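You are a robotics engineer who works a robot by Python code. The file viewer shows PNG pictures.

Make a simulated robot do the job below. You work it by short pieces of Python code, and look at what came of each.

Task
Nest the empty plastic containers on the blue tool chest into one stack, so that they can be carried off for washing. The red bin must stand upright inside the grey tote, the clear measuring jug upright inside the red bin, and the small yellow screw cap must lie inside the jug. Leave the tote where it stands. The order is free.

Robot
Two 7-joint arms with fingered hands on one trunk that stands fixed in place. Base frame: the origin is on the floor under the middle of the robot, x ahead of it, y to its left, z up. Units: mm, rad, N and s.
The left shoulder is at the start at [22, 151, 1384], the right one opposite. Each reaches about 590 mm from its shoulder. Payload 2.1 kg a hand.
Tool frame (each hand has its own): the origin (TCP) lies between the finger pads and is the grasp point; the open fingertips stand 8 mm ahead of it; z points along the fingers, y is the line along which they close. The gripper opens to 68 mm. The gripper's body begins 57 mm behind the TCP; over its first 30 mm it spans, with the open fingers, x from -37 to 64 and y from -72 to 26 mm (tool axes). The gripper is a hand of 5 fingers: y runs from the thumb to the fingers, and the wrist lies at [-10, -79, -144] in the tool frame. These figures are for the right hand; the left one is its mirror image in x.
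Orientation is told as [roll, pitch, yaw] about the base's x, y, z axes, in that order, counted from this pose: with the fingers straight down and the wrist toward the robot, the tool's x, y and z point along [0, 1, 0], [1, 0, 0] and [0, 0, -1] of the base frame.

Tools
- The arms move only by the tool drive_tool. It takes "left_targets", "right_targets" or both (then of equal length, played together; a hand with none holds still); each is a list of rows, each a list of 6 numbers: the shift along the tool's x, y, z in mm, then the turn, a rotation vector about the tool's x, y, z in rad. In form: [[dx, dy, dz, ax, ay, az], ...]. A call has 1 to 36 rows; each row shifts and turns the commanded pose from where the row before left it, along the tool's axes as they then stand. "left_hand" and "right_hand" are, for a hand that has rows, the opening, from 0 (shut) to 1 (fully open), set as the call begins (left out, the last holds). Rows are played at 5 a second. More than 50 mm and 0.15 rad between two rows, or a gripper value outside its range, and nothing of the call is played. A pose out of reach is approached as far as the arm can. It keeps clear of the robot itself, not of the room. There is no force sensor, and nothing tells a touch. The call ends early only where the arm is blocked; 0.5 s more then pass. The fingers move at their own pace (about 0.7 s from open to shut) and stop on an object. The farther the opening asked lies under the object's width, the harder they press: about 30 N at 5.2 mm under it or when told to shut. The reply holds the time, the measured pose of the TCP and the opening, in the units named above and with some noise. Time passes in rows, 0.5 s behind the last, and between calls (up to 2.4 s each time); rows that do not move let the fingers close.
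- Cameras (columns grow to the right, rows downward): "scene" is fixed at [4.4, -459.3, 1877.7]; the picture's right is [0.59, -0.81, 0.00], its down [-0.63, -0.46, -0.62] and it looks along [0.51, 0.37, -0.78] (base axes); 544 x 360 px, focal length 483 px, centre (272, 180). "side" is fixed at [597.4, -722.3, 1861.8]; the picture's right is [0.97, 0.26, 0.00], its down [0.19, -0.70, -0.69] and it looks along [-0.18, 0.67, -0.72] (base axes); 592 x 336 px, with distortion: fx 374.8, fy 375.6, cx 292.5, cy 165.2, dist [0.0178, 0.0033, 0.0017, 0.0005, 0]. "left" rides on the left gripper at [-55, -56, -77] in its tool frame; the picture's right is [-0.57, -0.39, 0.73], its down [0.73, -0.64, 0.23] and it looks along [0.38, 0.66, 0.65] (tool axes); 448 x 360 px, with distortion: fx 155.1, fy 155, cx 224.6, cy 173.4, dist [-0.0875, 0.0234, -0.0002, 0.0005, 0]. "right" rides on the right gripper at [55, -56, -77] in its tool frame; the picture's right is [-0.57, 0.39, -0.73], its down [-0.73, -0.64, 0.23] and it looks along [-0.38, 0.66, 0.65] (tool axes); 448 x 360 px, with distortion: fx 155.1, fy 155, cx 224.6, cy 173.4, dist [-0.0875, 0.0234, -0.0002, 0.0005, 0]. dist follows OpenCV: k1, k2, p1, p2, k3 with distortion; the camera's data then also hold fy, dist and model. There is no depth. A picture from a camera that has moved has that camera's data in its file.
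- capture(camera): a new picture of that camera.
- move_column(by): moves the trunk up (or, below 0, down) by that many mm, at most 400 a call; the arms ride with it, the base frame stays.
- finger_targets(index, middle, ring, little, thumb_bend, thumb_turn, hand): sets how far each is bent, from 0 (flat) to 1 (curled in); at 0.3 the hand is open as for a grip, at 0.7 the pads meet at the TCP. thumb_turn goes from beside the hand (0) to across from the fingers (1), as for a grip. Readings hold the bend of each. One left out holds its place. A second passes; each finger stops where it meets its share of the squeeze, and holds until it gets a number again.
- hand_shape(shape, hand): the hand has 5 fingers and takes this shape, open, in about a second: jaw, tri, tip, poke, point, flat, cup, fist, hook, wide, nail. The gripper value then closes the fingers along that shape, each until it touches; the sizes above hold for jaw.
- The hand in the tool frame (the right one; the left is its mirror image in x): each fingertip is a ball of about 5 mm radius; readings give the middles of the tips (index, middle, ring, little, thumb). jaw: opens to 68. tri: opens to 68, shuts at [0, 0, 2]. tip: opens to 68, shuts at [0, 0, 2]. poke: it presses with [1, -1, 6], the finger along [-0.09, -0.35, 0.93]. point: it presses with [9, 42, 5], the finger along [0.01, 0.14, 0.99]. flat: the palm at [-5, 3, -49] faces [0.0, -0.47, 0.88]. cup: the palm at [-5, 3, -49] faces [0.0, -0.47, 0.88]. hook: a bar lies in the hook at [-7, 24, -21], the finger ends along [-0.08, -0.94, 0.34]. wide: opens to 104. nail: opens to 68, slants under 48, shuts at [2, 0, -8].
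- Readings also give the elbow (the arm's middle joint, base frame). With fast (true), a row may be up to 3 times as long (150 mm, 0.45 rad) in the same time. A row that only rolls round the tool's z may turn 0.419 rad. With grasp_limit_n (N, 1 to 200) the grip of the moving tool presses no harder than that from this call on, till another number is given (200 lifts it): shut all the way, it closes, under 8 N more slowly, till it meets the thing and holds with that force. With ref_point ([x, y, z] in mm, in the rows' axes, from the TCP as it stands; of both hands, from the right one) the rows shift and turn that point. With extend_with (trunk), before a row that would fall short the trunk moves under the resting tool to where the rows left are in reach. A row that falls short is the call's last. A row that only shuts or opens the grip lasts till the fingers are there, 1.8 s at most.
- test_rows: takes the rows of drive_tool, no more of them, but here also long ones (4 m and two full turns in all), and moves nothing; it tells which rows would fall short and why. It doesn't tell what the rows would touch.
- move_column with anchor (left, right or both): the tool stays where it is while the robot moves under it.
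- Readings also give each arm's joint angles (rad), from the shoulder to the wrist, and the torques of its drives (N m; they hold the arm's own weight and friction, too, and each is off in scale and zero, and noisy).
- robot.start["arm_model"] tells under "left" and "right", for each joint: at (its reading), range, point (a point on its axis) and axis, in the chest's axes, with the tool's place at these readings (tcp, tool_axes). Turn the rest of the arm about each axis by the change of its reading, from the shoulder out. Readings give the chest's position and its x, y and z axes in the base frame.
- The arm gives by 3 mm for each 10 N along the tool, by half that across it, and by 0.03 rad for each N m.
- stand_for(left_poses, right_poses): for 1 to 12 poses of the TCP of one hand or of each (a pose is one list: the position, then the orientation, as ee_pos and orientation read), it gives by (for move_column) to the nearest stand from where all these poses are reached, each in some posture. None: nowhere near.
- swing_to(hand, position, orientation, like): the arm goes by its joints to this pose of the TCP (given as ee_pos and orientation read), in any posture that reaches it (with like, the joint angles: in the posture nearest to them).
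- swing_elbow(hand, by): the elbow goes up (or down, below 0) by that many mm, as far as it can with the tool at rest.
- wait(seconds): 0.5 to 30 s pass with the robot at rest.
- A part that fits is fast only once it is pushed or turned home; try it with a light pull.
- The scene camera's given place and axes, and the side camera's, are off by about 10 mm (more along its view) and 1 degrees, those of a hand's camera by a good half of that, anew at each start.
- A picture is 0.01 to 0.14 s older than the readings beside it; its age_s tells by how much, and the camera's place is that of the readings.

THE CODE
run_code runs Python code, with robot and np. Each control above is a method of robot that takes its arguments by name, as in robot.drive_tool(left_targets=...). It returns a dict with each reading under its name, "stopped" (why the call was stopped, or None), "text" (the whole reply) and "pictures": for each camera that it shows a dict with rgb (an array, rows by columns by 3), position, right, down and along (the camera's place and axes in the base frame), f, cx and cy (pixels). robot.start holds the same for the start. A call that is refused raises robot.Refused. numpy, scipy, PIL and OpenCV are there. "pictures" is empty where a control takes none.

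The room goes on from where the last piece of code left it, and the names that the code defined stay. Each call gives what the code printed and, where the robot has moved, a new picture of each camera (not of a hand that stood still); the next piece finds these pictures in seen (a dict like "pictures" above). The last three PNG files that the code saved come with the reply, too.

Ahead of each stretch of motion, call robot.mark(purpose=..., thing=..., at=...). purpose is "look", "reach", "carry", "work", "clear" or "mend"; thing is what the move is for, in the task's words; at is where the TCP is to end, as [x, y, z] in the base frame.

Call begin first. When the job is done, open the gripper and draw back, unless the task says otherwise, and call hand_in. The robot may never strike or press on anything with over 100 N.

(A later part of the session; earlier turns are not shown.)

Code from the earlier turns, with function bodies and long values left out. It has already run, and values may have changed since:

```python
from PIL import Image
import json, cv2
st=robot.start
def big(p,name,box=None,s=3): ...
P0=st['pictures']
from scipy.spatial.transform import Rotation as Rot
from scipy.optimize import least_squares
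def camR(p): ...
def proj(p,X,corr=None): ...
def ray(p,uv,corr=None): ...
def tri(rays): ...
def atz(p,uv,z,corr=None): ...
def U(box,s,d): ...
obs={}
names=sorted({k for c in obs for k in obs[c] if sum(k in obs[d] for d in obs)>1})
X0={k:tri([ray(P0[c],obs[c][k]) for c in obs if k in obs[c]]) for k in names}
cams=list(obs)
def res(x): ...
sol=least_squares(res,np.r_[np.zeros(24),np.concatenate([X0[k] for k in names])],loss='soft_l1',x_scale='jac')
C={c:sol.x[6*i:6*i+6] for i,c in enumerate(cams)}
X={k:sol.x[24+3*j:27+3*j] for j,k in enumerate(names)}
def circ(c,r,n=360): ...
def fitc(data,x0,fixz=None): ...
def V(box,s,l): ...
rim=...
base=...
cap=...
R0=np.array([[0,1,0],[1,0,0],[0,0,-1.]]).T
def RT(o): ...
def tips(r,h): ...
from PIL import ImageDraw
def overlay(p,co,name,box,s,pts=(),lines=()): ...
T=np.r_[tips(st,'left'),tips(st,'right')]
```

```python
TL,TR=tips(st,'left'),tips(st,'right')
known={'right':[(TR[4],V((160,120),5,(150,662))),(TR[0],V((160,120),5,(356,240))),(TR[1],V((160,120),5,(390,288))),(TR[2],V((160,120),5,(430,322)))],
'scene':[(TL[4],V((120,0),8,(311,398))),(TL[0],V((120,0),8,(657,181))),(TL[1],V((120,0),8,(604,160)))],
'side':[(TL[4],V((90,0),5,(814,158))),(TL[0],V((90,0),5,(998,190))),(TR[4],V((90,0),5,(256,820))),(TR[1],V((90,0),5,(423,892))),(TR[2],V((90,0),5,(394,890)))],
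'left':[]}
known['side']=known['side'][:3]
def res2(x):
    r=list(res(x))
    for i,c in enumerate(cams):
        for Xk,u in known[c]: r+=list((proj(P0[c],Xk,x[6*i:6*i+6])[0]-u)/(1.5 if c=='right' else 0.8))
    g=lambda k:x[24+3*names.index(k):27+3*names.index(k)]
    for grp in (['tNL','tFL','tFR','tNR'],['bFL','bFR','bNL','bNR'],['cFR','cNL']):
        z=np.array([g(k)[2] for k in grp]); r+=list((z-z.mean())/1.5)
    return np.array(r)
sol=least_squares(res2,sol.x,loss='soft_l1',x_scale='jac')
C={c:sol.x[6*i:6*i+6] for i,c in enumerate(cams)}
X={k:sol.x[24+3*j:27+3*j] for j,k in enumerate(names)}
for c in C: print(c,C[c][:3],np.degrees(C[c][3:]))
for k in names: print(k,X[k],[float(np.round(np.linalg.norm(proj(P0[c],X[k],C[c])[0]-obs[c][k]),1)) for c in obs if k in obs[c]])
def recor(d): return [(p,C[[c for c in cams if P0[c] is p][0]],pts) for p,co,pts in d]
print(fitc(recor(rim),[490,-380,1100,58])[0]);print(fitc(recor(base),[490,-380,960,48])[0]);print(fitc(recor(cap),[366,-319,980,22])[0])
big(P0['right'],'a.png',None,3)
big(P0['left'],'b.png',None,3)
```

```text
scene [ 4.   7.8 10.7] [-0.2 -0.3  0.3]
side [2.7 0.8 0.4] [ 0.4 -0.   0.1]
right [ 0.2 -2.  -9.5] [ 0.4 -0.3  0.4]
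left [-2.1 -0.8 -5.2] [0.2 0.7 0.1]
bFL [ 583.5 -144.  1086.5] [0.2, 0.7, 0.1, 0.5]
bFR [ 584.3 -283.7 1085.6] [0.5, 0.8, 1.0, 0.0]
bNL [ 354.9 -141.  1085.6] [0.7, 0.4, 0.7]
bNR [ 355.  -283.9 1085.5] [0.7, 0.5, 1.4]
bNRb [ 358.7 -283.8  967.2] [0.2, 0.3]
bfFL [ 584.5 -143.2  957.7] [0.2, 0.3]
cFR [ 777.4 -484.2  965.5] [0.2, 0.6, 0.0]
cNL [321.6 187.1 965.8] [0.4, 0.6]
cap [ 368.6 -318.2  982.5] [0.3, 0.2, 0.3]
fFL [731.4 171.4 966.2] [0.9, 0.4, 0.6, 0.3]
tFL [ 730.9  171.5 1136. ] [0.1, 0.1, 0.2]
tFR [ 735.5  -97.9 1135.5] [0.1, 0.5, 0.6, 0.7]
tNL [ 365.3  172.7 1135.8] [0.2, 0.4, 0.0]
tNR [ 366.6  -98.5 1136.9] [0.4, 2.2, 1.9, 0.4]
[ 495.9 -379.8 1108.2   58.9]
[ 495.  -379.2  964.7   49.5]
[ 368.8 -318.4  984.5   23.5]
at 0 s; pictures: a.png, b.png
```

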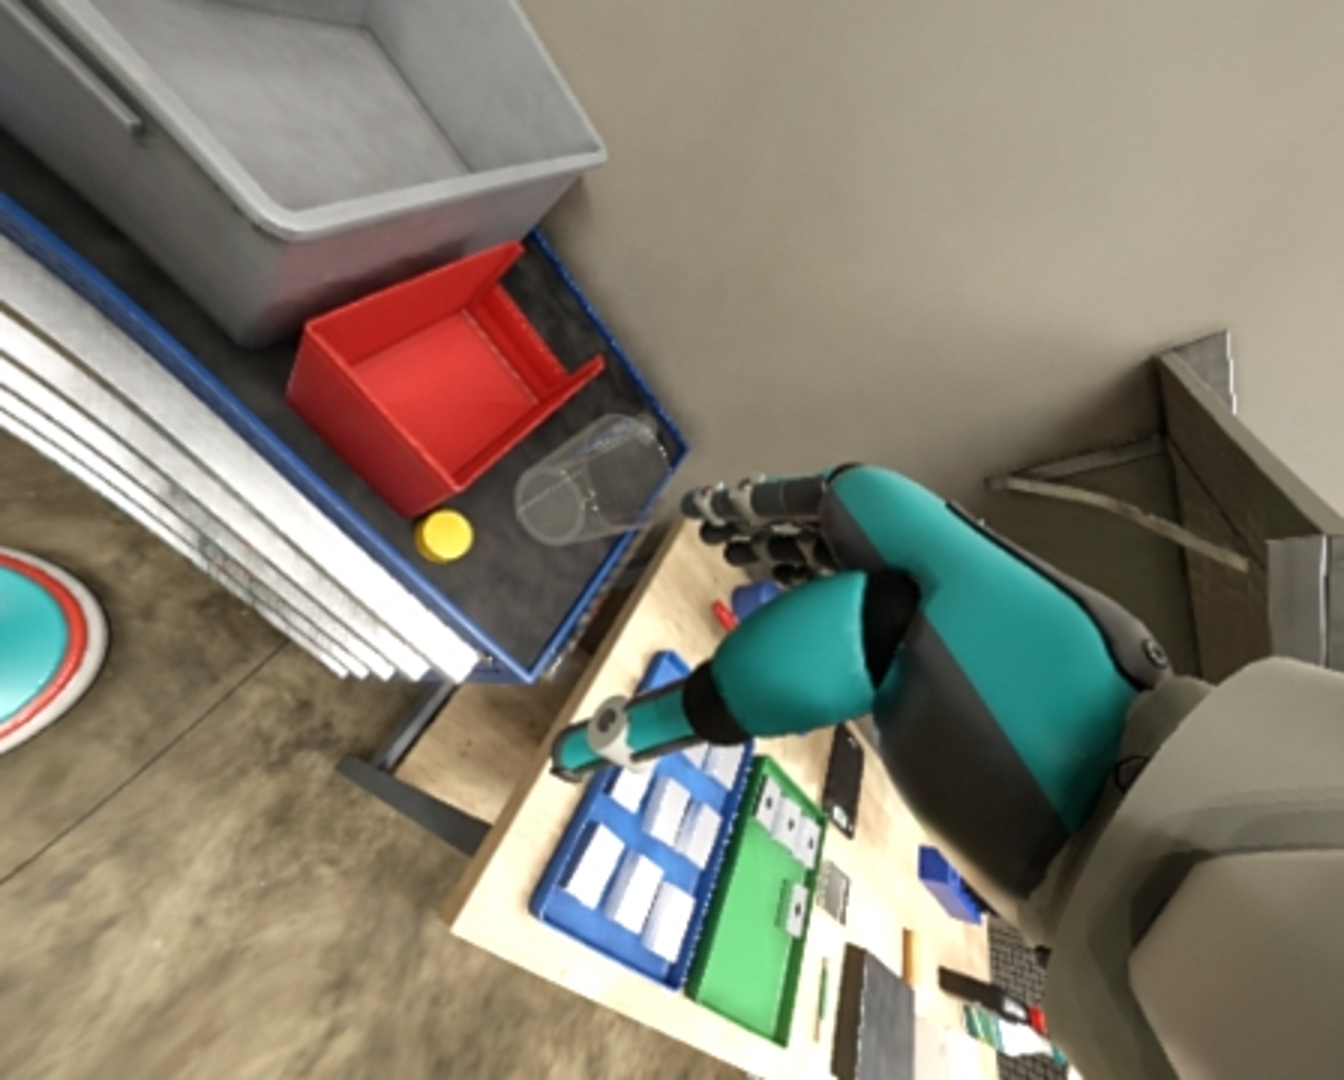

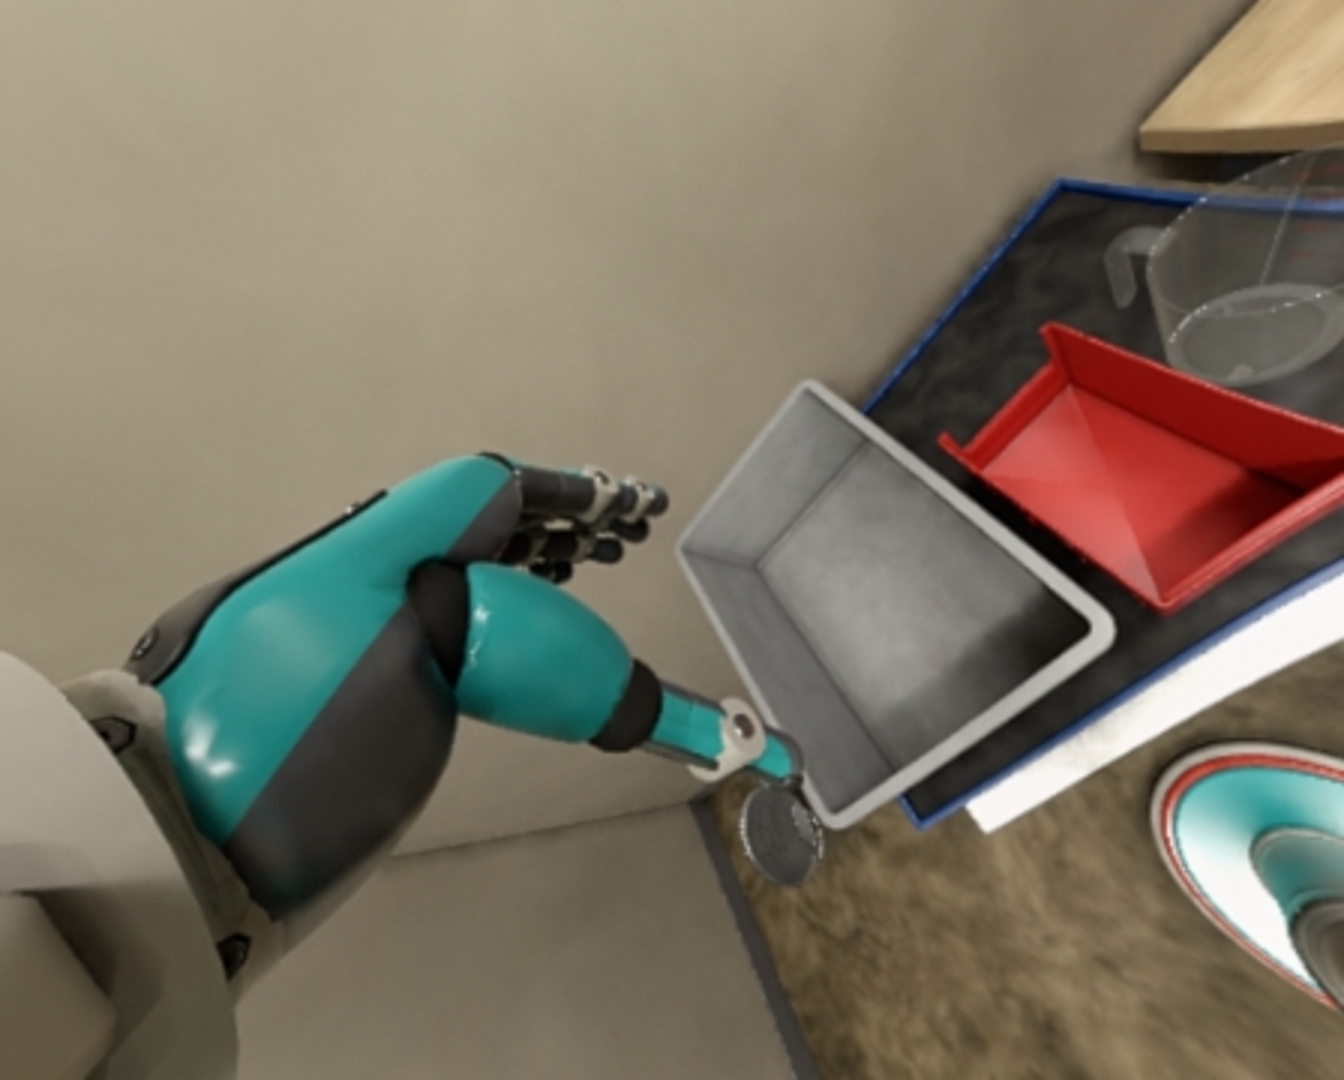

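```python
AM=st['arm_model']
def fk(h,q,chz=0,allp=False):
    m=AM[h]; R=np.eye(3); t=np.zeros(3); pts=[]
    for i in range(7):
        p=np.array(m['point'][i]); a=np.array(m['axis'][i]); a=a/np.linalg.norm(a)
        pts.append(R@p+t)
        Ri=Rot.from_rotvec(a*(q[i]-m['at'][i])).as_matrix()
        t=R@(p-Ri@p)+t; R=R@Ri
    A=np.array(st['chest axes']).T; c=np.array(st['chest position'])+[0,0,chz]
    P=A@(R@np.array(m['tcp'])+t)+c; Q=A@R@np.array(m['tool_axes']).T
    return (P,Q,np.array(pts)@A.T+c) if allp else (P,Q)
print(fk('right',st['right_joint angles'],0,True), st['right_ee_pos'])
def Rm(yaw=0,pitch=0,roll=0):  # degrees; pitch>0: fingers point forward
    return (Rot.from_euler('z',yaw,degrees=True)*Rot.from_euler('y',-pitch,degrees=True)*Rot.from_euler('x',roll,degrees=True)).as_matrix()@R0
def eul(R): return Rot.from_matrix(R@R0.T).as_euler('xyz')
def pose6(p,R): return [float(a) for a in list(p)+list(eul(R))]
cand={'binG':([355,-212,1047],Rm(0,10)),'binUp':([370,-212,1290],Rm(0,10)),'binOver':([455,-10,1290],Rm(0,10)),'binSet':([450,-10,1050],Rm(0,0)),
'cap':([369,-318,974],Rm(-20,0)),'capIn':([500,-382,1062],Rm(-25,16)),'capIn2':([500,-382,1062],Rm(-25,8)),'capIn3':([500,-382,1062],Rm(-25,0)),'jugG':([446,-351,1075],Rm(-30,10)),'jugOver':([495,10,1280],Rm(-20,12)),'jugSet':([495,10,1080],Rm(-20,12))}
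for k,(p,R) in cand.items():
    r=robot.stand_for(right_poses=[pose6(p,R)])
    print(k,{a:b for a,b in r.items() if a not in('pictures',)} if isinstance(r,dict) else r)
# finger geometry in the tool frame from the hand camera
Rr=RT(st['right_orientation']); pr=np.array(st['right_ee_pos'])
for nm,uv,xx in [('tip',(356,240),4),('dip',(380,232),5),('pip',(445,232),6),('mcp',(595,205),9),('pad',(570,255),6),('crotch',(665,345),5),('th_tip',(150,662),0),('th_ip',(225,625),2),('th_mp',(385,570),3),('th_base',(680,440),5)]:
    o,v=ray(P0['right'],V((160,120),5,uv),C['right']); o=Rr.T@(o-pr); v=Rr.T@v
    print(nm,o+v*(xx-o[0])/v[0])
```

```text
(array([ 230.5, -319.4, 1341.2]), array([[-0.,  1.,  0.],
       [ 1.,  0.,  0.],
       [ 0.,  0., -1.]]), array([[  22.3,  -91.8, 1383.8],
       [  22.4, -150.9, 1383.8],
       [  -6.8, -202.4, 1412. ],
       [ -52. , -332.3, 1483.5],
       [  15.3, -346.4, 1492.3],
       [ 151.2, -329.7, 1485. ],
       [ 184.3, -329.5, 1441.1]])) [234.3, -321.8, 1341.4]
binG {'stopped': None, 'text': 'by: 0.0', 'by': 0.0}
binUp {'stopped': None, 'text': 'by: 0.0', 'by': 0.0}
binOver {'stopped': None, 'text': 'by: 0.0', 'by': 0.0}
binSet {'stopped': None, 'text': 'by: -200.0', 'by': -200.0}
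cap {'stopped': None, 'text': 'by: -200.0', 'by': -200.0}
capIn {'stopped': None, 'text': 'by: None', 'by': None}
capIn2 {'stopped': None, 'text': 'by: None', 'by': None}
capIn3 {'stopped': None, 'text': 'by: None', 'by': None}
jugG {'stopped': None, 'text': 'by: -200.0', 'by': -200.0}
jugOver {'stopped': None, 'text': 'by: None', 'by': None}
jugSet {'stopped': None, 'text': 'by: None', 'by': None}
tip [ 4.  39.7  3.5]
dip [ 5.  37.9 -3.7]
pip [  6.   29.7 -21. ]
mcp [  9.   20.3 -48.6]
pad [  6.   15.3 -44.7]
crotch [  5.   -2.5 -57.9]
th_tip [  0.  -39.3   1.8]
th_ip [  2.  -34.4 -10.7]
th_mp [  3.  -27.  -31.4]
th_base [  5.  -14.9 -60.5]
at 0 s; pictures: scene, side
```

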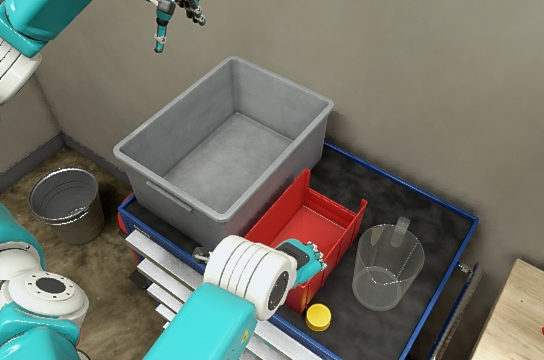

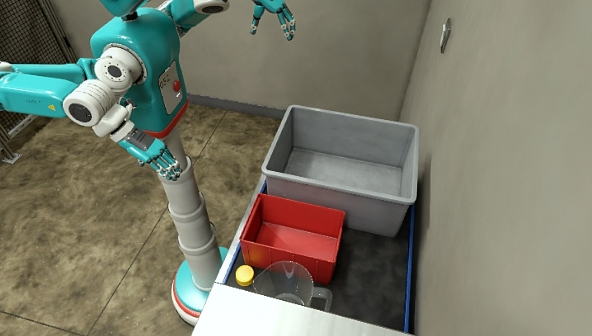

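```python
def ik(h,p,R,q0,chz=0,marg=0.05,w=0.02):
    rg=np.array(AM[h]['range']); lo=rg[:,0]+marg; hi=rg[:,1]-marg
    q0=np.clip(q0,lo+1e-4,hi-1e-4)
    def f(q):
        P,Q=fk(h,q,chz); return np.r_[P-p,150*Rot.from_matrix(Q@R.T).as_rotvec(),w*(q-q0)*10]
    s=least_squares(f,q0,bounds=(lo,hi),max_nfev=80)
    return s.x,np.linalg.norm(s.fun[:6])
qr=np.array(st['right_joint angles'])
for q4 in (0.035,0.1,0.2,0.4,0.6,0.8,1.0):
    q=qr.copy();q[3]=q4;_,_,pts=fk('right',q,0,True);print(q4,np.linalg.norm(pts[5]-pts[1]))
P,Q,pts=fk('right',qr,0,True); WR=Q.T@(pts[5]-P); print('wrist in tool',WR, 'ax7',Q.T@(pts[6]-pts[5]))
def wd(p,R,chz): return np.linalg.norm(np.array(p)+R@WR-np.array([22.4,-150.9,1383.8+chz]))
np.set_printoptions(precision=2)
for chz in (-100,-150,-200):
  for k,(p,R) in cand.items():
    q,e=ik('right',np.array(p,float),R,np.array([1.2,1.0,-0.6,1.0,1.5,-0.8,0.1]),chz)
    print(chz,k,round(wd(p,R,chz)),round(e,1),q)
```

```text
0.035 420.84353730489676
0.1 422.0308356222582
0.2 422.9881941766362
0.4 421.7364482474583
0.6 416.2775861105281
0.8 406.6663537387772
1.0 392.99923118363245
wrist in tool [  -9.9  -79.2 -143.9] ax7 [ 0. 33. 44.]
-100 binG 264 0.0 [ 0.43  1.1  -0.71  2.04  0.47 -0.98  0.92]
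-100 binUp 288 0.0 [ 1.49  1.03 -0.8   1.89  1.15 -1.64  0.67]
-100 binOver 379 0.0 [ 1.77  0.17 -1.22  1.16  0.92 -1.51  0.9 ]
-100 binSet 383 0.0 [ 1.12  0.15 -1.18  1.12  0.52 -1.22  0.94]
-100 cap 349 0.0 [ 0.51  1.03 -0.79  1.44  0.63 -0.82  0.86]
-100 capIn 428 4.6 [ 1.21  0.55 -0.85  0.24  0.87 -0.45  0.16]
-100 capIn2 442 15.4 [ 1.24  0.55 -0.82  0.24  0.85 -0.58  0.13]
-100 capIn3 458 27.5 [ 1.28  0.56 -0.92  0.24  0.94 -0.68  0.13]
-100 jugG 374 0.0 [ 0.91  0.92 -0.81  1.21  0.57 -0.99  0.83]
-100 jugOver 431 5.5 [ 1.9  -0.34 -1.6   0.24  1.08 -1.28  0.95]
-100 jugSet 421 0.0 [ 1.33 -0.27 -1.38  0.42  0.42 -1.09  1.29]
-150 binG 247 0.0 [ 0.63  1.2  -0.76  2.13  0.64 -1.09  0.92]
-150 binUp 314 0.0 [ 1.7   0.93 -0.84  1.71  1.19 -1.75  0.59]
-150 binOver 400 0.0 [ 1.94  0.08 -1.22  0.91  1.02 -1.51  0.77]
-150 binSet 374 0.0 [ 1.25  0.18 -1.19  1.21  0.63 -1.34  0.95]
-150 cap 329 0.0 [ 0.62  1.15 -0.82  1.6   0.73 -0.95  0.88]
-150 capIn 419 0.0 [ 1.27  0.69 -0.96  0.52  0.84 -0.66  0.33]
-150 capIn2 434 8.8 [ 1.37  0.55 -0.75  0.24  0.78 -0.73  0.09]
-150 capIn3 453 22.0 [ 1.4   0.56 -0.85  0.24  0.86 -0.83  0.1 ]
-150 jugG 366 0.0 [ 1.04  0.97 -0.84  1.29  0.65 -1.12  0.78]
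-150 jugOver 447 16.7 [ 2.01 -0.32 -1.57  0.24  1.12 -1.31  0.9 ]
-150 jugSet 415 0.0 [ 1.42 -0.18 -1.31  0.63  0.45 -1.27  1.25]
-200 binG 241 0.0 [ 0.85  1.24 -0.77  2.17  0.82 -1.22  0.88]
-200 binUp 346 0.0 [ 1.92  0.81 -0.89  1.47  1.2  -1.84  0.5 ]
-200 binOver 425 1.4 [ 2.17 -0.2  -1.34  0.24  1.25 -1.41  0.44]
-200 binSet 372 0.0 [ 1.4   0.19 -1.21  1.23  0.76 -1.43  0.95]
-200 cap 314 0.0 [ 0.76  1.24 -0.85  1.71  0.85 -1.07  0.86]
-200 capIn 415 0.0 [ 1.37  0.74 -0.96  0.63  0.83 -0.82  0.34]
-200 capIn2 433 7.2 [ 1.5   0.56 -0.73  0.24  0.73 -0.86  0.07]
-200 capIn3 452 21.1 [ 1.53  0.56 -0.84  0.24  0.82 -0.94  0.08]
-200 jugG 366 0.0 [ 1.2   0.98 -0.85  1.3   0.72 -1.25  0.72]
-200 jugOver 469 31.1 [ 2.11 -0.3  -1.54  0.24  1.14 -1.32  0.85]
-200 jugSet 414 0.0 [ 1.57 -0.17 -1.36  0.65  0.61 -1.34  1.2 ]
at 0 s; pictures: none, as the robot has not moved
```

```python
from scipy.interpolate import PchipInterpolator, CubicSpline
def Rh(yaw=0,pitch=0,roll=0): # roll>0: wrist leans to the hand's right (about the closing axis)
    return Rm(yaw,pitch)@Rot.from_euler('y',roll,degrees=True).as_matrix()
print('wrist offset',Rh(0,0,15)@WR)
def path(wps,v=40,w=0.12,acc=12,blend=25,n=None,v0=0,v1=0):
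    """wps: [(p,R)], first = present commanded pose. Corners are rounded, speed is ramped."""
    P=np.array([a for a,b in wps],float); Rs=Rot.from_matrix(np.array([b for a,b in wps]))
    rv=(Rs*Rs[0].inv()).as_rotvec()*(v/w)
    Z=np.c_[P,rv]
    d=np.maximum(np.linalg.norm(np.diff(P,axis=0),axis=1),np.linalg.norm(np.diff(rv,axis=0),axis=1))
    S=np.r_[0,np.cumsum(d)]
    pts=[Z[0]]
    for i in range(1,len(Z)-1):
        b=min(blend,d[i-1]/2,d[i]/2)
        A=Z[i]+(Z[i-1]-Z[i])*b/d[i-1]; B=Z[i]+(Z[i+1]-Z[i])*b/d[i]
        for t in np.linspace(0,1,15): pts.append((1-t)**2*A+2*t*(1-t)*Z[i]+t*t*B)
    pts.append(Z[-1]); pts=np.array(pts)
    ds=np.maximum(np.linalg.norm(np.diff(pts[:,:3],axis=0),axis=1),np.linalg.norm(np.diff(pts[:,3:],axis=0),axis=1))
    s=np.r_[0,np.cumsum(ds+1e-9)]; L=s[-1]
    g=np.linspace(0,L,600); m=(g[1:]+g[:-1])/2
    sp=np.minimum(v,np.minimum(np.sqrt(v0**2+2*acc*m),np.sqrt(v1**2+2*acc*(L-m))))
    T=np.r_[0,np.cumsum(np.diff(g)/sp)]
    N=n or int(np.ceil(T[-1]))
    sk=np.interp(np.linspace(0,T[-1],N+1)[1:],T,g)
    out=np.array([np.interp(sk,s,pts[:,j]) for j in range(6)]).T
    return [(o[:3],(Rot.from_rotvec(o[3:]*w/v)*Rs[0]).as_matrix()) for o in out]
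def rows(cur,poses):
    p,R=cur; out=[]
    for q,Q in poses:
        out.append([float(a) for a in np.r_[R.T@(q-p),Rot.from_matrix(R.T@Q).as_rotvec()]]); p,R=q,Q
    return out
def hand_spheres(op=68):
    f=op/68; S=[]
    def cap_(a,b,r0,r1,nm,n=6):
        for t in np.linspace(0,1,n): S.append((np.array(a)*(1-t)+np.array(b)*t,r0*(1-t)+r1*t,nm))
    for m,to,ts in zip([(9,20,-49),(-5,20,-52),(-18,18,-54),(-31,12,-58)],[(4,38,2),(-7,39,3),(-18,39,0),(-28,38,-13)],[(4,5,3),(-7,5,3),(-18,5,0),(-28,6,-8)]):
        tip=np.array(to)*f+np.array(ts)*(1-f); mid=(np.array(m)+tip)/2+[0,3,0]
        cap_(m,mid,7,6,'finger',4);cap_(mid,tip,6,5,'finger',5)
    tip=np.array([0,-5-34*f,2]); mp=np.array([3,-12-15*f,-30]); cap_((5,-17,-60),mp,13,9,'thumb');cap_(mp,tip,7,5,'thumb')
    for x in (0,-20): cap_((x,5,-66),(x,-45,-100),18,20,'palm')
    cap_((-10,-46,-100),WR,30,32,'wriststack');S.append((WR,45,'wrist'))
    S.append((np.array([58,-62,-84.]),20,'camera'));cap_((58,-62,-90),(15,-70,-125),10,10,'stalk')
    return S
def dbox(p,lo,hi): return np.linalg.norm(np.maximum(0,np.maximum(np.array(lo)-p,p-np.array(hi))))
def walls(x0,x1,y0,y1,z0,z1,t): return [((x0-t,y0-t,z0),(x0,y1+t,z1)),((x1,y0-t,z0),(x1+t,y1+t,z1)),((x0,y0-t,z0),(x1,y0,z1)),((x0,y1,z0),(x1,y1+t,z1))]
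TOTE=walls(365,733,-98,172,960,1136,4)+walls(365,733,-98,172,1120,1136,13)
def BIN(x=355,y=-212.5,dz=0): return walls(x+1.5,x+228,y-70,y+70,960+dz,1086+dz,2.5)
def djug(p,c):
    z=np.clip(p[2],c[2]-146,c[2]); r=59-9.5*(c[2]-z)/146
    return np.hypot(np.hypot(p[0]-c[0],p[1]-c[1])-r,p[2]-z)
def clear(p,R,op,boxes=(),jug=None):
    out={}
    for c,r,nm in hand_spheres(op):
        X_=np.array(p)+R@c
        d=min([dbox(X_,*b) for b in boxes]+([djug(X_,jug)] if jug is not None else []))-r
        out[nm]=min(out.get(nm,1e9),round(float(d)))
    return out
def jgrip(c,ang,depth=32): 
    r=59-9.5*depth/146-1; return np.array([c[0]+r*np.cos(np.radians(ang)),c[1]+r*np.sin(np.radians(ang)),c[2]-depth])
J0=np.array([495.5,-379.5,1108]); J1=np.array([470,-212.5,1111])
for roll in (0,12,20):
    print(roll,'pick',clear(jgrip(J0,153),Rh(-27,12,roll),34,TOTE+BIN()),clear(jgrip(J0,153),Rh(-27,12,roll),34,(),J0),round(wd(jgrip(J0,153),Rh(-27,12,roll),-130)))
    print(roll,'set',clear(jgrip(J1,163),Rh(-17,12,roll),34,TOTE+BIN()))
for pit in (0,-8,-15):
  for roll in (0,12,25):
    for dep in (60,75):
        p=J1+[3,0,-dep];R=Rh(-8,pit,roll)
        print('capIn',pit,roll,dep,clear(p,R,54,TOTE+BIN(),J1),round(wd(p,R,-130)))
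for x,pit in ((450,0),(470,0),(470,10),(485,10)):
    print('binSet',x,pit,clear([x,0,1051],Rh(0,pit),30,TOTE),round(wd([x,0,1290],Rh(0,12),-130)))
print('binG',clear([355,-212,1048],Rh(0,10),30,TOTE,J1),clear([355,-212,1100],Rh(0,10),30,TOTE,J1))
```

```text
wrist offset [-79.18 -46.77 136.42]
0 pick {'finger': 68, 'thumb': 48, 'palm': 66, 'wriststack': 62, 'wrist': 73, 'camera': 41, 'stalk': 57} {'finger': 2, 'thumb': 13, 'palm': 16, 'wriststack': 55, 'wrist': 94, 'camera': 75, 'stalk': 88} 366
0 set {'finger': 49, 'thumb': 32, 'palm': 53, 'wriststack': 51, 'wrist': 56, 'camera': -6, 'stalk': 9}
12 pick {'finger': 70, 'thumb': 53, 'palm': 75, 'wriststack': 70, 'wrist': 80, 'camera': 49, 'stalk': 65} {'finger': -2, 'thumb': 13, 'palm': 13, 'wriststack': 54, 'wrist': 94, 'camera': 75, 'stalk': 89} 369
12 set {'finger': 46, 'thumb': 30, 'palm': 47, 'wriststack': 48, 'wrist': 76, 'camera': 13, 'stalk': 28}
20 pick {'finger': 70, 'thumb': 54, 'palm': 81, 'wriststack': 75, 'wrist': 84, 'camera': 54, 'stalk': 70} {'finger': -4, 'thumb': 14, 'palm': 10, 'wriststack': 53, 'wrist': 93, 'camera': 76, 'stalk': 89} 373
20 set {'finger': 42, 'thumb': 29, 'palm': 41, 'wriststack': 43, 'wrist': 74, 'camera': 26, 'stalk': 41}
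capIn 0 0 60 {'finger': 7, 'thumb': 21, 'palm': 20, 'wriststack': 13, 'wrist': 41, 'camera': 14, 'stalk': 26} 380
capIn 0 0 75 {'finger': 6, 'thumb': 20, 'palm': 8, 'wriststack': -1, 'wrist': 26, 'camera': 6, 'stalk': 18} 383
capIn 0 12 60 {'finger': 5, 'thumb': 21, 'palm': 7, 'wriststack': 6, 'wrist': 38, 'camera': 16, 'stalk': 32} 383
capIn 0 12 75 {'finger': 4, 'thumb': 20, 'palm': -5, 'wriststack': -8, 'wrist': 24, 'camera': 3, 'stalk': 18} 386
capIn 0 25 60 {'finger': -4, 'thumb': 21, 'palm': -12, 'wriststack': -3, 'wrist': 35, 'camera': 21, 'stalk': 36} 389
capIn 0 25 75 {'finger': -5, 'thumb': 20, 'palm': -19, 'wriststack': -16, 'wrist': 23, 'camera': 6, 'stalk': 21} 393
capIn -8 0 60 {'finger': 5, 'thumb': 21, 'palm': 15, 'wriststack': 24, 'wrist': 49, 'camera': 16, 'stalk': 29} 400
capIn -8 0 75 {'finger': 4, 'thumb': 20, 'palm': 14, 'wriststack': 12, 'wrist': 34, 'camera': 3, 'stalk': 17} 402
capIn -8 12 60 {'finger': 3, 'thumb': 21, 'palm': 4, 'wriststack': 15, 'wrist': 44, 'camera': 22, 'stalk': 38} 401
capIn -8 12 75 {'finger': 2, 'thumb': 20, 'palm': 3, 'wriststack': 1, 'wrist': 29, 'camera': 7, 'stalk': 23} 404
capIn -8 25 60 {'finger': -5, 'thumb': 21, 'palm': -10, 'wriststack': 2, 'wrist': 37, 'camera': 30, 'stalk': 45} 405
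capIn -8 25 75 {'finger': -6, 'thumb': 20, 'palm': -16, 'wriststack': -13, 'wrist': 24, 'camera': 15, 'stalk': 31} 408
capIn -15 0 60 {'finger': 5, 'thumb': 22, 'palm': 9, 'wriststack': 33, 'wrist': 57, 'camera': 18, 'stalk': 33} 418
capIn -15 0 75 {'finger': 4, 'thumb': 21, 'palm': 9, 'wriststack': 23, 'wrist': 42, 'camera': 4, 'stalk': 19} 420
capIn -15 12 60 {'finger': 1, 'thumb': 22, 'palm': 0, 'wriststack': 21, 'wrist': 50, 'camera': 28, 'stalk': 44} 419
capIn -15 12 75 {'finger': 0, 'thumb': 21, 'palm': -1, 'wriststack': 8, 'wrist': 35, 'camera': 13, 'stalk': 29} 421
capIn -15 25 60 {'finger': -7, 'thumb': 22, 'palm': -10, 'wriststack': 6, 'wrist': 40, 'camera': 38, 'stalk': 54} 421
capIn -15 25 75 {'finger': -6, 'thumb': 21, 'palm': -15, 'wriststack': -9, 'wrist': 26, 'camera': 25, 'stalk': 41} 423
binSet 450 0 {'finger': 60, 'thumb': 55, 'palm': 23, 'wriststack': 10, 'wrist': 14, 'camera': 3, 'stalk': 14} 385
binSet 470 0 {'finger': 60, 'thumb': 75, 'palm': 42, 'wriststack': 25, 'wrist': 19, 'camera': 23, 'stalk': 33} 402
binSet 470 10 {'finger': 60, 'thumb': 65, 'palm': 24, 'wriststack': 2, 'wrist': -2, 'camera': 9, 'stalk': 14} 402
binSet 485 10 {'finger': 60, 'thumb': 80, 'palm': 39, 'wriststack': 12, 'wrist': 1, 'camera': 24, 'stalk': 27} 415
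binG {'finger': 34, 'thumb': 71, 'palm': 45, 'wriststack': 92, 'wrist': 110, 'camera': 64, 'stalk': 75} {'finger': 31, 'thumb': 71, 'palm': 65, 'wriststack': 107, 'wrist': 130, 'camera': 72, 'stalk': 85}
at 0 s; pictures: none, as the robot has not moved
```

```python
cur={h:(np.array(st[h+'_ee_pos'],float),RT(st[h+'_orientation'])) for h in('left','right')}
up=lambda p,d:np.array(p,float)+[0,0,d]
CAP=np.array([368.8,-318.4,974])
seq=[(up(jgrip(J0,153),70),Rh(-27,12,12)),(jgrip(J0,153),Rh(-27,12,12)),(up(jgrip(J0,153),155),Rh(-27,12,12)),(up(jgrip(J1,163),155),Rh(-17,12,12)),(jgrip(J1,163),Rh(-17,12,12)),(up(jgrip(J1,163),70),Rh(-17,12,12)),
(up(CAP,160),Rh(-15,0,0)),(CAP,Rh(-15,0,0)),(up(CAP,180),Rh(-15,0,0)),(up(J1,45),Rh(-8,-8,0)),(up(J1,-68),Rh(-8,-8,0)),(up(J1,45),Rh(-8,-8,0)),
([355,-212,1140],Rh(0,10)),([355,-212,1048],Rh(0,10)),([370,-212,1270],Rh(0,12)),([470,-5,1270],Rh(0,12)),([470,-5,1100],Rh(0,10)),([470,-5,1051],Rh(0,0)),([470,-5,1200],Rh(0,0))]
for dz in (120,):
    r=robot.test_rows(right_targets=rows(cur['right'],[(up(p,dz),R) for p,R in seq]))
    print(dz,r['text'])
r=robot.test_rows(left_targets=rows(cur['left'],[(np.array([320,240,1480.]),Rh(0,0))]));print(r['text'])
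r=robot.test_rows(left_targets=rows(cur['left'],[(np.array([320,250,1420.]),Rh(0,10))]));print(r['text'])
```

```text
120 right hand would fall short: row 16, 17, 18, 19 (row 16: the arm would meet the other arm; short by 82.0 mm and 0.0 rad; another posture of the arm reaches the last pose; with extend_with the robot looks for a place from which the rows are in reach)
right fingertips at the last pose, as now bent (base frame): [[506.0, 0.0, 1317.0], [507.0, -11.0, 1316.0], [507.0, -22.0, 1319.0], [505.0, -32.0, 1331.0], [429.0, -4.0, 1318.0]]
every row is in reach
left fingertips at the last pose, as now bent (base frame): [[356.0, 237.0, 1478.0], [357.0, 248.0, 1477.0], [357.0, 259.0, 1480.0], [355.0, 269.0, 1493.0], [279.0, 241.0, 1478.0]]
every row is in reach
left fingertips at the last pose, as now bent (base frame): [[356.0, 247.0, 1424.0], [357.0, 258.0, 1424.0], [357.0, 269.0, 1426.0], [352.0, 279.0, 1439.0], [280.0, 251.0, 1412.0]]
at 0 s; pictures: scene, side
```

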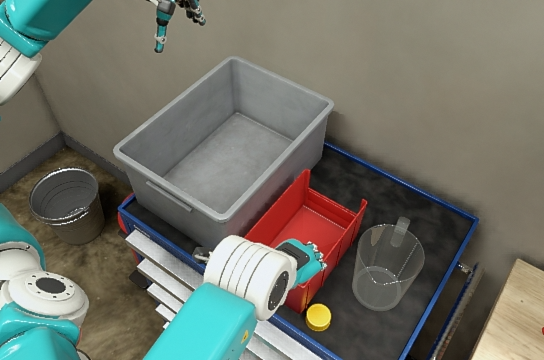

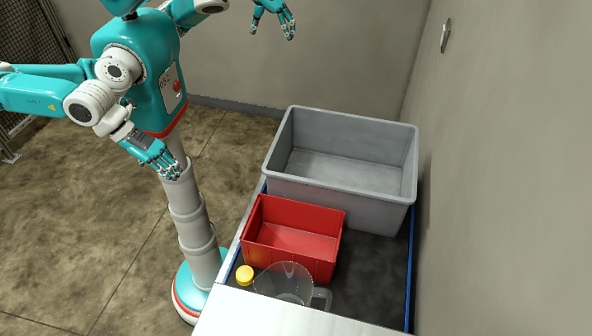

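```python
LP=(np.array([310,240,1450.]),Rh(0,5))
lr=rows(cur['left'],[LP]*len(seq))
r=robot.test_rows(left_targets=lr,right_targets=rows(cur['right'],[(up(p,120),R) for p,R in seq]));print(r['text'])
```

```text
every row is in reach
left fingertips at the last pose, as now bent (base frame): [[346.0, 237.0, 1451.0], [347.0, 248.0, 1450.0], [347.0, 259.0, 1453.0], [344.0, 269.0, 1466.0], [269.0, 241.0, 1445.0]]
right fingertips at the last pose, as now bent (base frame): [[506.0, 0.0, 1317.0], [507.0, -11.0, 1316.0], [507.0, -22.0, 1319.0], [505.0, -32.0, 1331.0], [429.0, -4.0, 1318.0]]
at 0 s; pictures: scene, side
```

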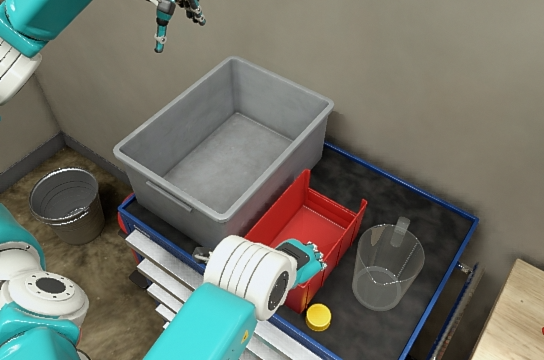

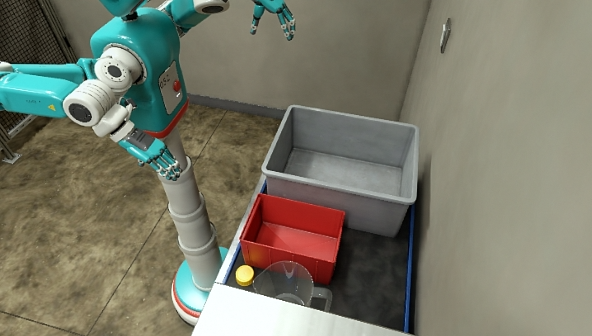

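```python
def meas(r,h='right'): return (np.array(r[h+'_ee_pos'],float),RT(r[h+'_orientation']))
def show(r,h='right'):
    print('t',r['time'],'stopped',r['stopped'],'pos',r[h+'_ee_pos'],'ori',np.degrees(r[h+'_orientation']),'open',r[h+'_opening'])
    print(' cmd',cur[h][0],np.degrees(eul(cur[h][1])),'q',r[h+'_joint angles'],'elbow',r[h+'_elbow'],'chest',r['chest position'])
    print(' tips',r[h+'_fingertips'],'bend',r[h+'_bend'],'tau',r[h+'_joint torques'])
G0=jgrip(J0,153); RG0=Rh(-27,12,12)
robot.mark(purpose='reach',thing='clear measuring jug',at=[float(a) for a in G0])
r=robot.move_column(by=-120)
cur={h:meas(r,h) for h in cur}; show(r)
H1=robot.capture(camera='right')['pictures']['right']
S1=robot.capture(camera='scene')['pictures']['scene']
pr=path([cur['right'],(up(G0,85)+[-25,8,0],RG0),(up(G0,58),RG0)],v=40,blend=40)
pl=path([cur['left'],(up(LP[0],-120),LP[1])],v=42)
n=max(len(pr),len(pl))
pr=path([cur['right'],(up(G0,85)+[-25,8,0],RG0),(up(G0,58),RG0)],v=40,blend=40,n=n)
pl=path([cur['left'],(up(LP[0],-120),LP[1])],v=42,n=n)
t=robot.test_rows(left_targets=rows(cur['left'],pl),right_targets=rows(cur['right'],pr)); print(n,t['text'])
if 'every row' in t['text']:
    r=robot.drive_tool(left_targets=rows(cur['left'],pl),right_targets=rows(cur['right'],pr),right_hand=0.6)
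    cur={'left':pl[-1],'right':pr[-1]}; show(r)
big(H1,'a.png',(0,0,300,300),4)
```

```text
t 2.1 stopped None pos [233.2, -322.1, 1222.0] ori [0.23 0.11 0.06] open 67.4
 cmd [ 233.2 -322.1 1222. ] [0.23 0.11 0.06] q [1.007, 2.15, -0.726, 2.176, 1.888, -1.012, 0.208] elbow [-48.6, -340.2, 1339.5] chest [11.5, -3.5, 1265.6]
 tips [[4.4, 38.3, 2.6], [-6.9, 38.8, 3.2], [-17.9, 39.5, 0.1], [-28.2, 37.2, -13.0], [0.1, -39.1, 0.9]] bend [0.3, 0.3, 0.3, 0.3, 0.3, 0.97] tau [-0.23, 1.94, 1.83, -0.74, -0.09, 0.28, 0.04]
11 every row is in reach
left fingertips at the last pose, as now bent (base frame): [[345.0, 237.0, 1329.0], [346.0, 248.0, 1328.0], [346.0, 260.0, 1331.0], [343.0, 270.0, 1344.0], [268.0, 242.0, 1323.0]]
right fingertips at the last pose, as now bent (base frame): [[481.0, -366.0, 1140.0], [477.0, -377.0, 1137.0], [472.0, -387.0, 1138.0], [463.0, -396.0, 1147.0], [412.0, -336.0, 1124.0]]
t 5.5 stopped None pos [443.7, -353.5, 1134.2] ori [ 11.97 -11.97 -27.04] open 41.7
 cmd [ 445.68 -354.11 1134.  ] [ 12. -12. -27.] q [0.876, 1.044, -0.503, 1.391, 0.84, -1.058, 0.642] elbow [131.9, -335.1, 1201.1] chest [10.4, -0.1, 1265.3]
 tips [[3.6, 25.5, 3.1], [-6.9, 24.8, 2.9], [-18.1, 26.1, 0.0], [-27.6, 26.7, -8.1], [0.2, -24.4, 1.6]] bend [0.46, 0.46, 0.46, 0.46, 0.45, 1.0] tau [4.68, 3.23, 2.31, 0.71, -0.01, 0.29, -0.01]
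at 6 s; pictures: scene, right, left, side, a.png
```

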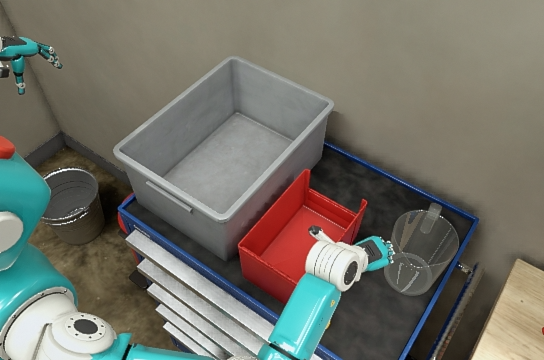

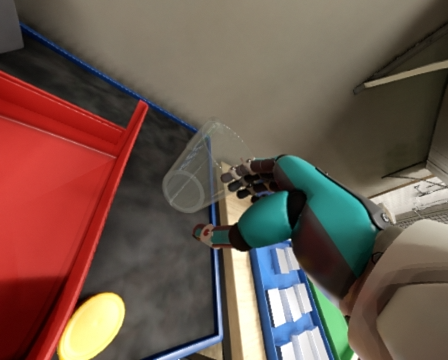

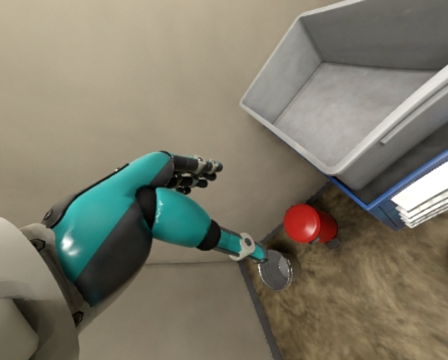

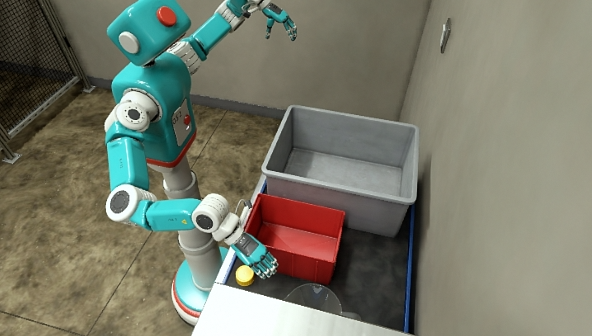

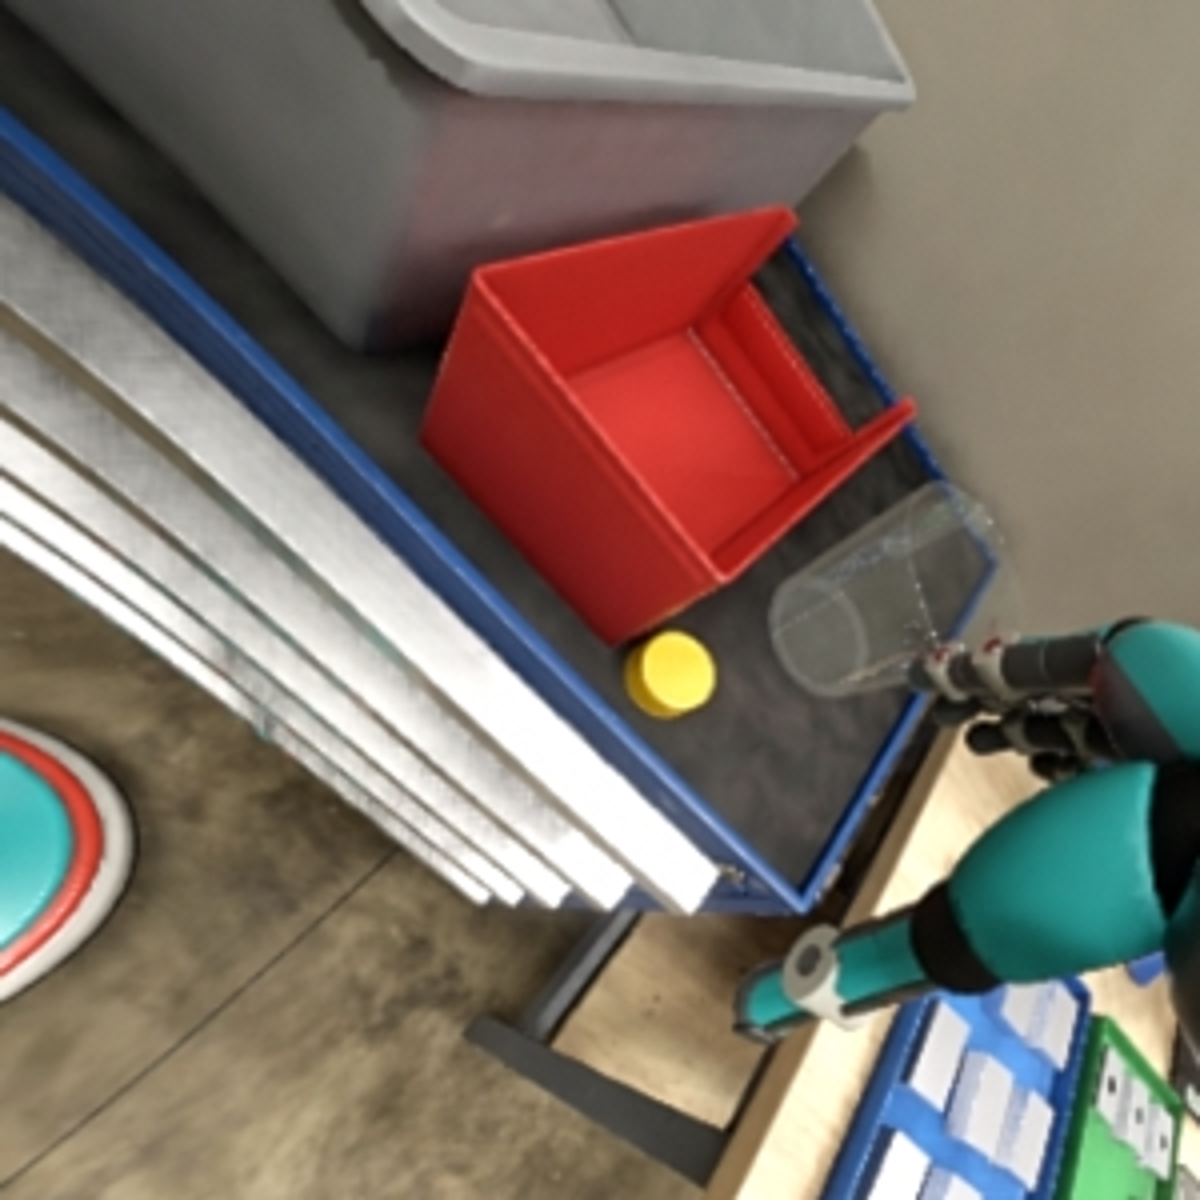

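```python
A2={c:seen[c] for c in seen}
S2=robot.capture(camera='scene'); print(S2['time']); S2=S2['pictures']['scene']
H2=robot.capture(camera='right')['pictures']['right']
D2=robot.capture(camera='side')['pictures']['side']
ims=[big(p,'t.png',(300,160,490,330),4) for p in (P0['scene'],S1,A2['scene'],S2)]
W=Image.new('RGB',(760*2,680*2))
for i,im in enumerate(ims): W.paste(im,((i%2)*760,(i//2)*680))
W.save('a.png')
big(H2,'b.png',(120,80,320,280),6)
big(D2,'c.png',(200,190,400,336),6)
import os; os.remove('t.png')
```

```text
Traceback (most recent call last):
  File "code12", line 3, in <module>
    S2=robot.capture(camera='scene'); print(S2['time']); S2=S2['pictures']['scene']
                                            ~~^^^^^^^^
KeyError: 'time'
at 6 s; pictures: none, as the robot has not moved
```

```python
S2=robot.capture(camera='scene')['pictures']['scene']
H2=robot.capture(camera='right')['pictures']['right']
D2=robot.capture(camera='side')['pictures']['side']
def crop(p,box,s):
    im=Image.fromarray(np.asarray(p['rgb'],dtype=np.uint8)).crop(box); return im.resize((im.width*s,im.height*s),Image.BICUBIC)
ims=[crop(p,(300,160,490,330),4) for p in (P0['scene'],S1,A2['scene'],S2)]
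W=Image.new('RGB',(760*2,680*2))
for i,im in enumerate(ims): W.paste(im,((i%2)*760,(i//2)*680))
W.save('a.png')
big(H2,'b.png',(120,80,320,280),6)
big(D2,'c.png',(200,190,400,336),6)
```

```text
at 6 s; pictures: a.png, b.png, c.png
```

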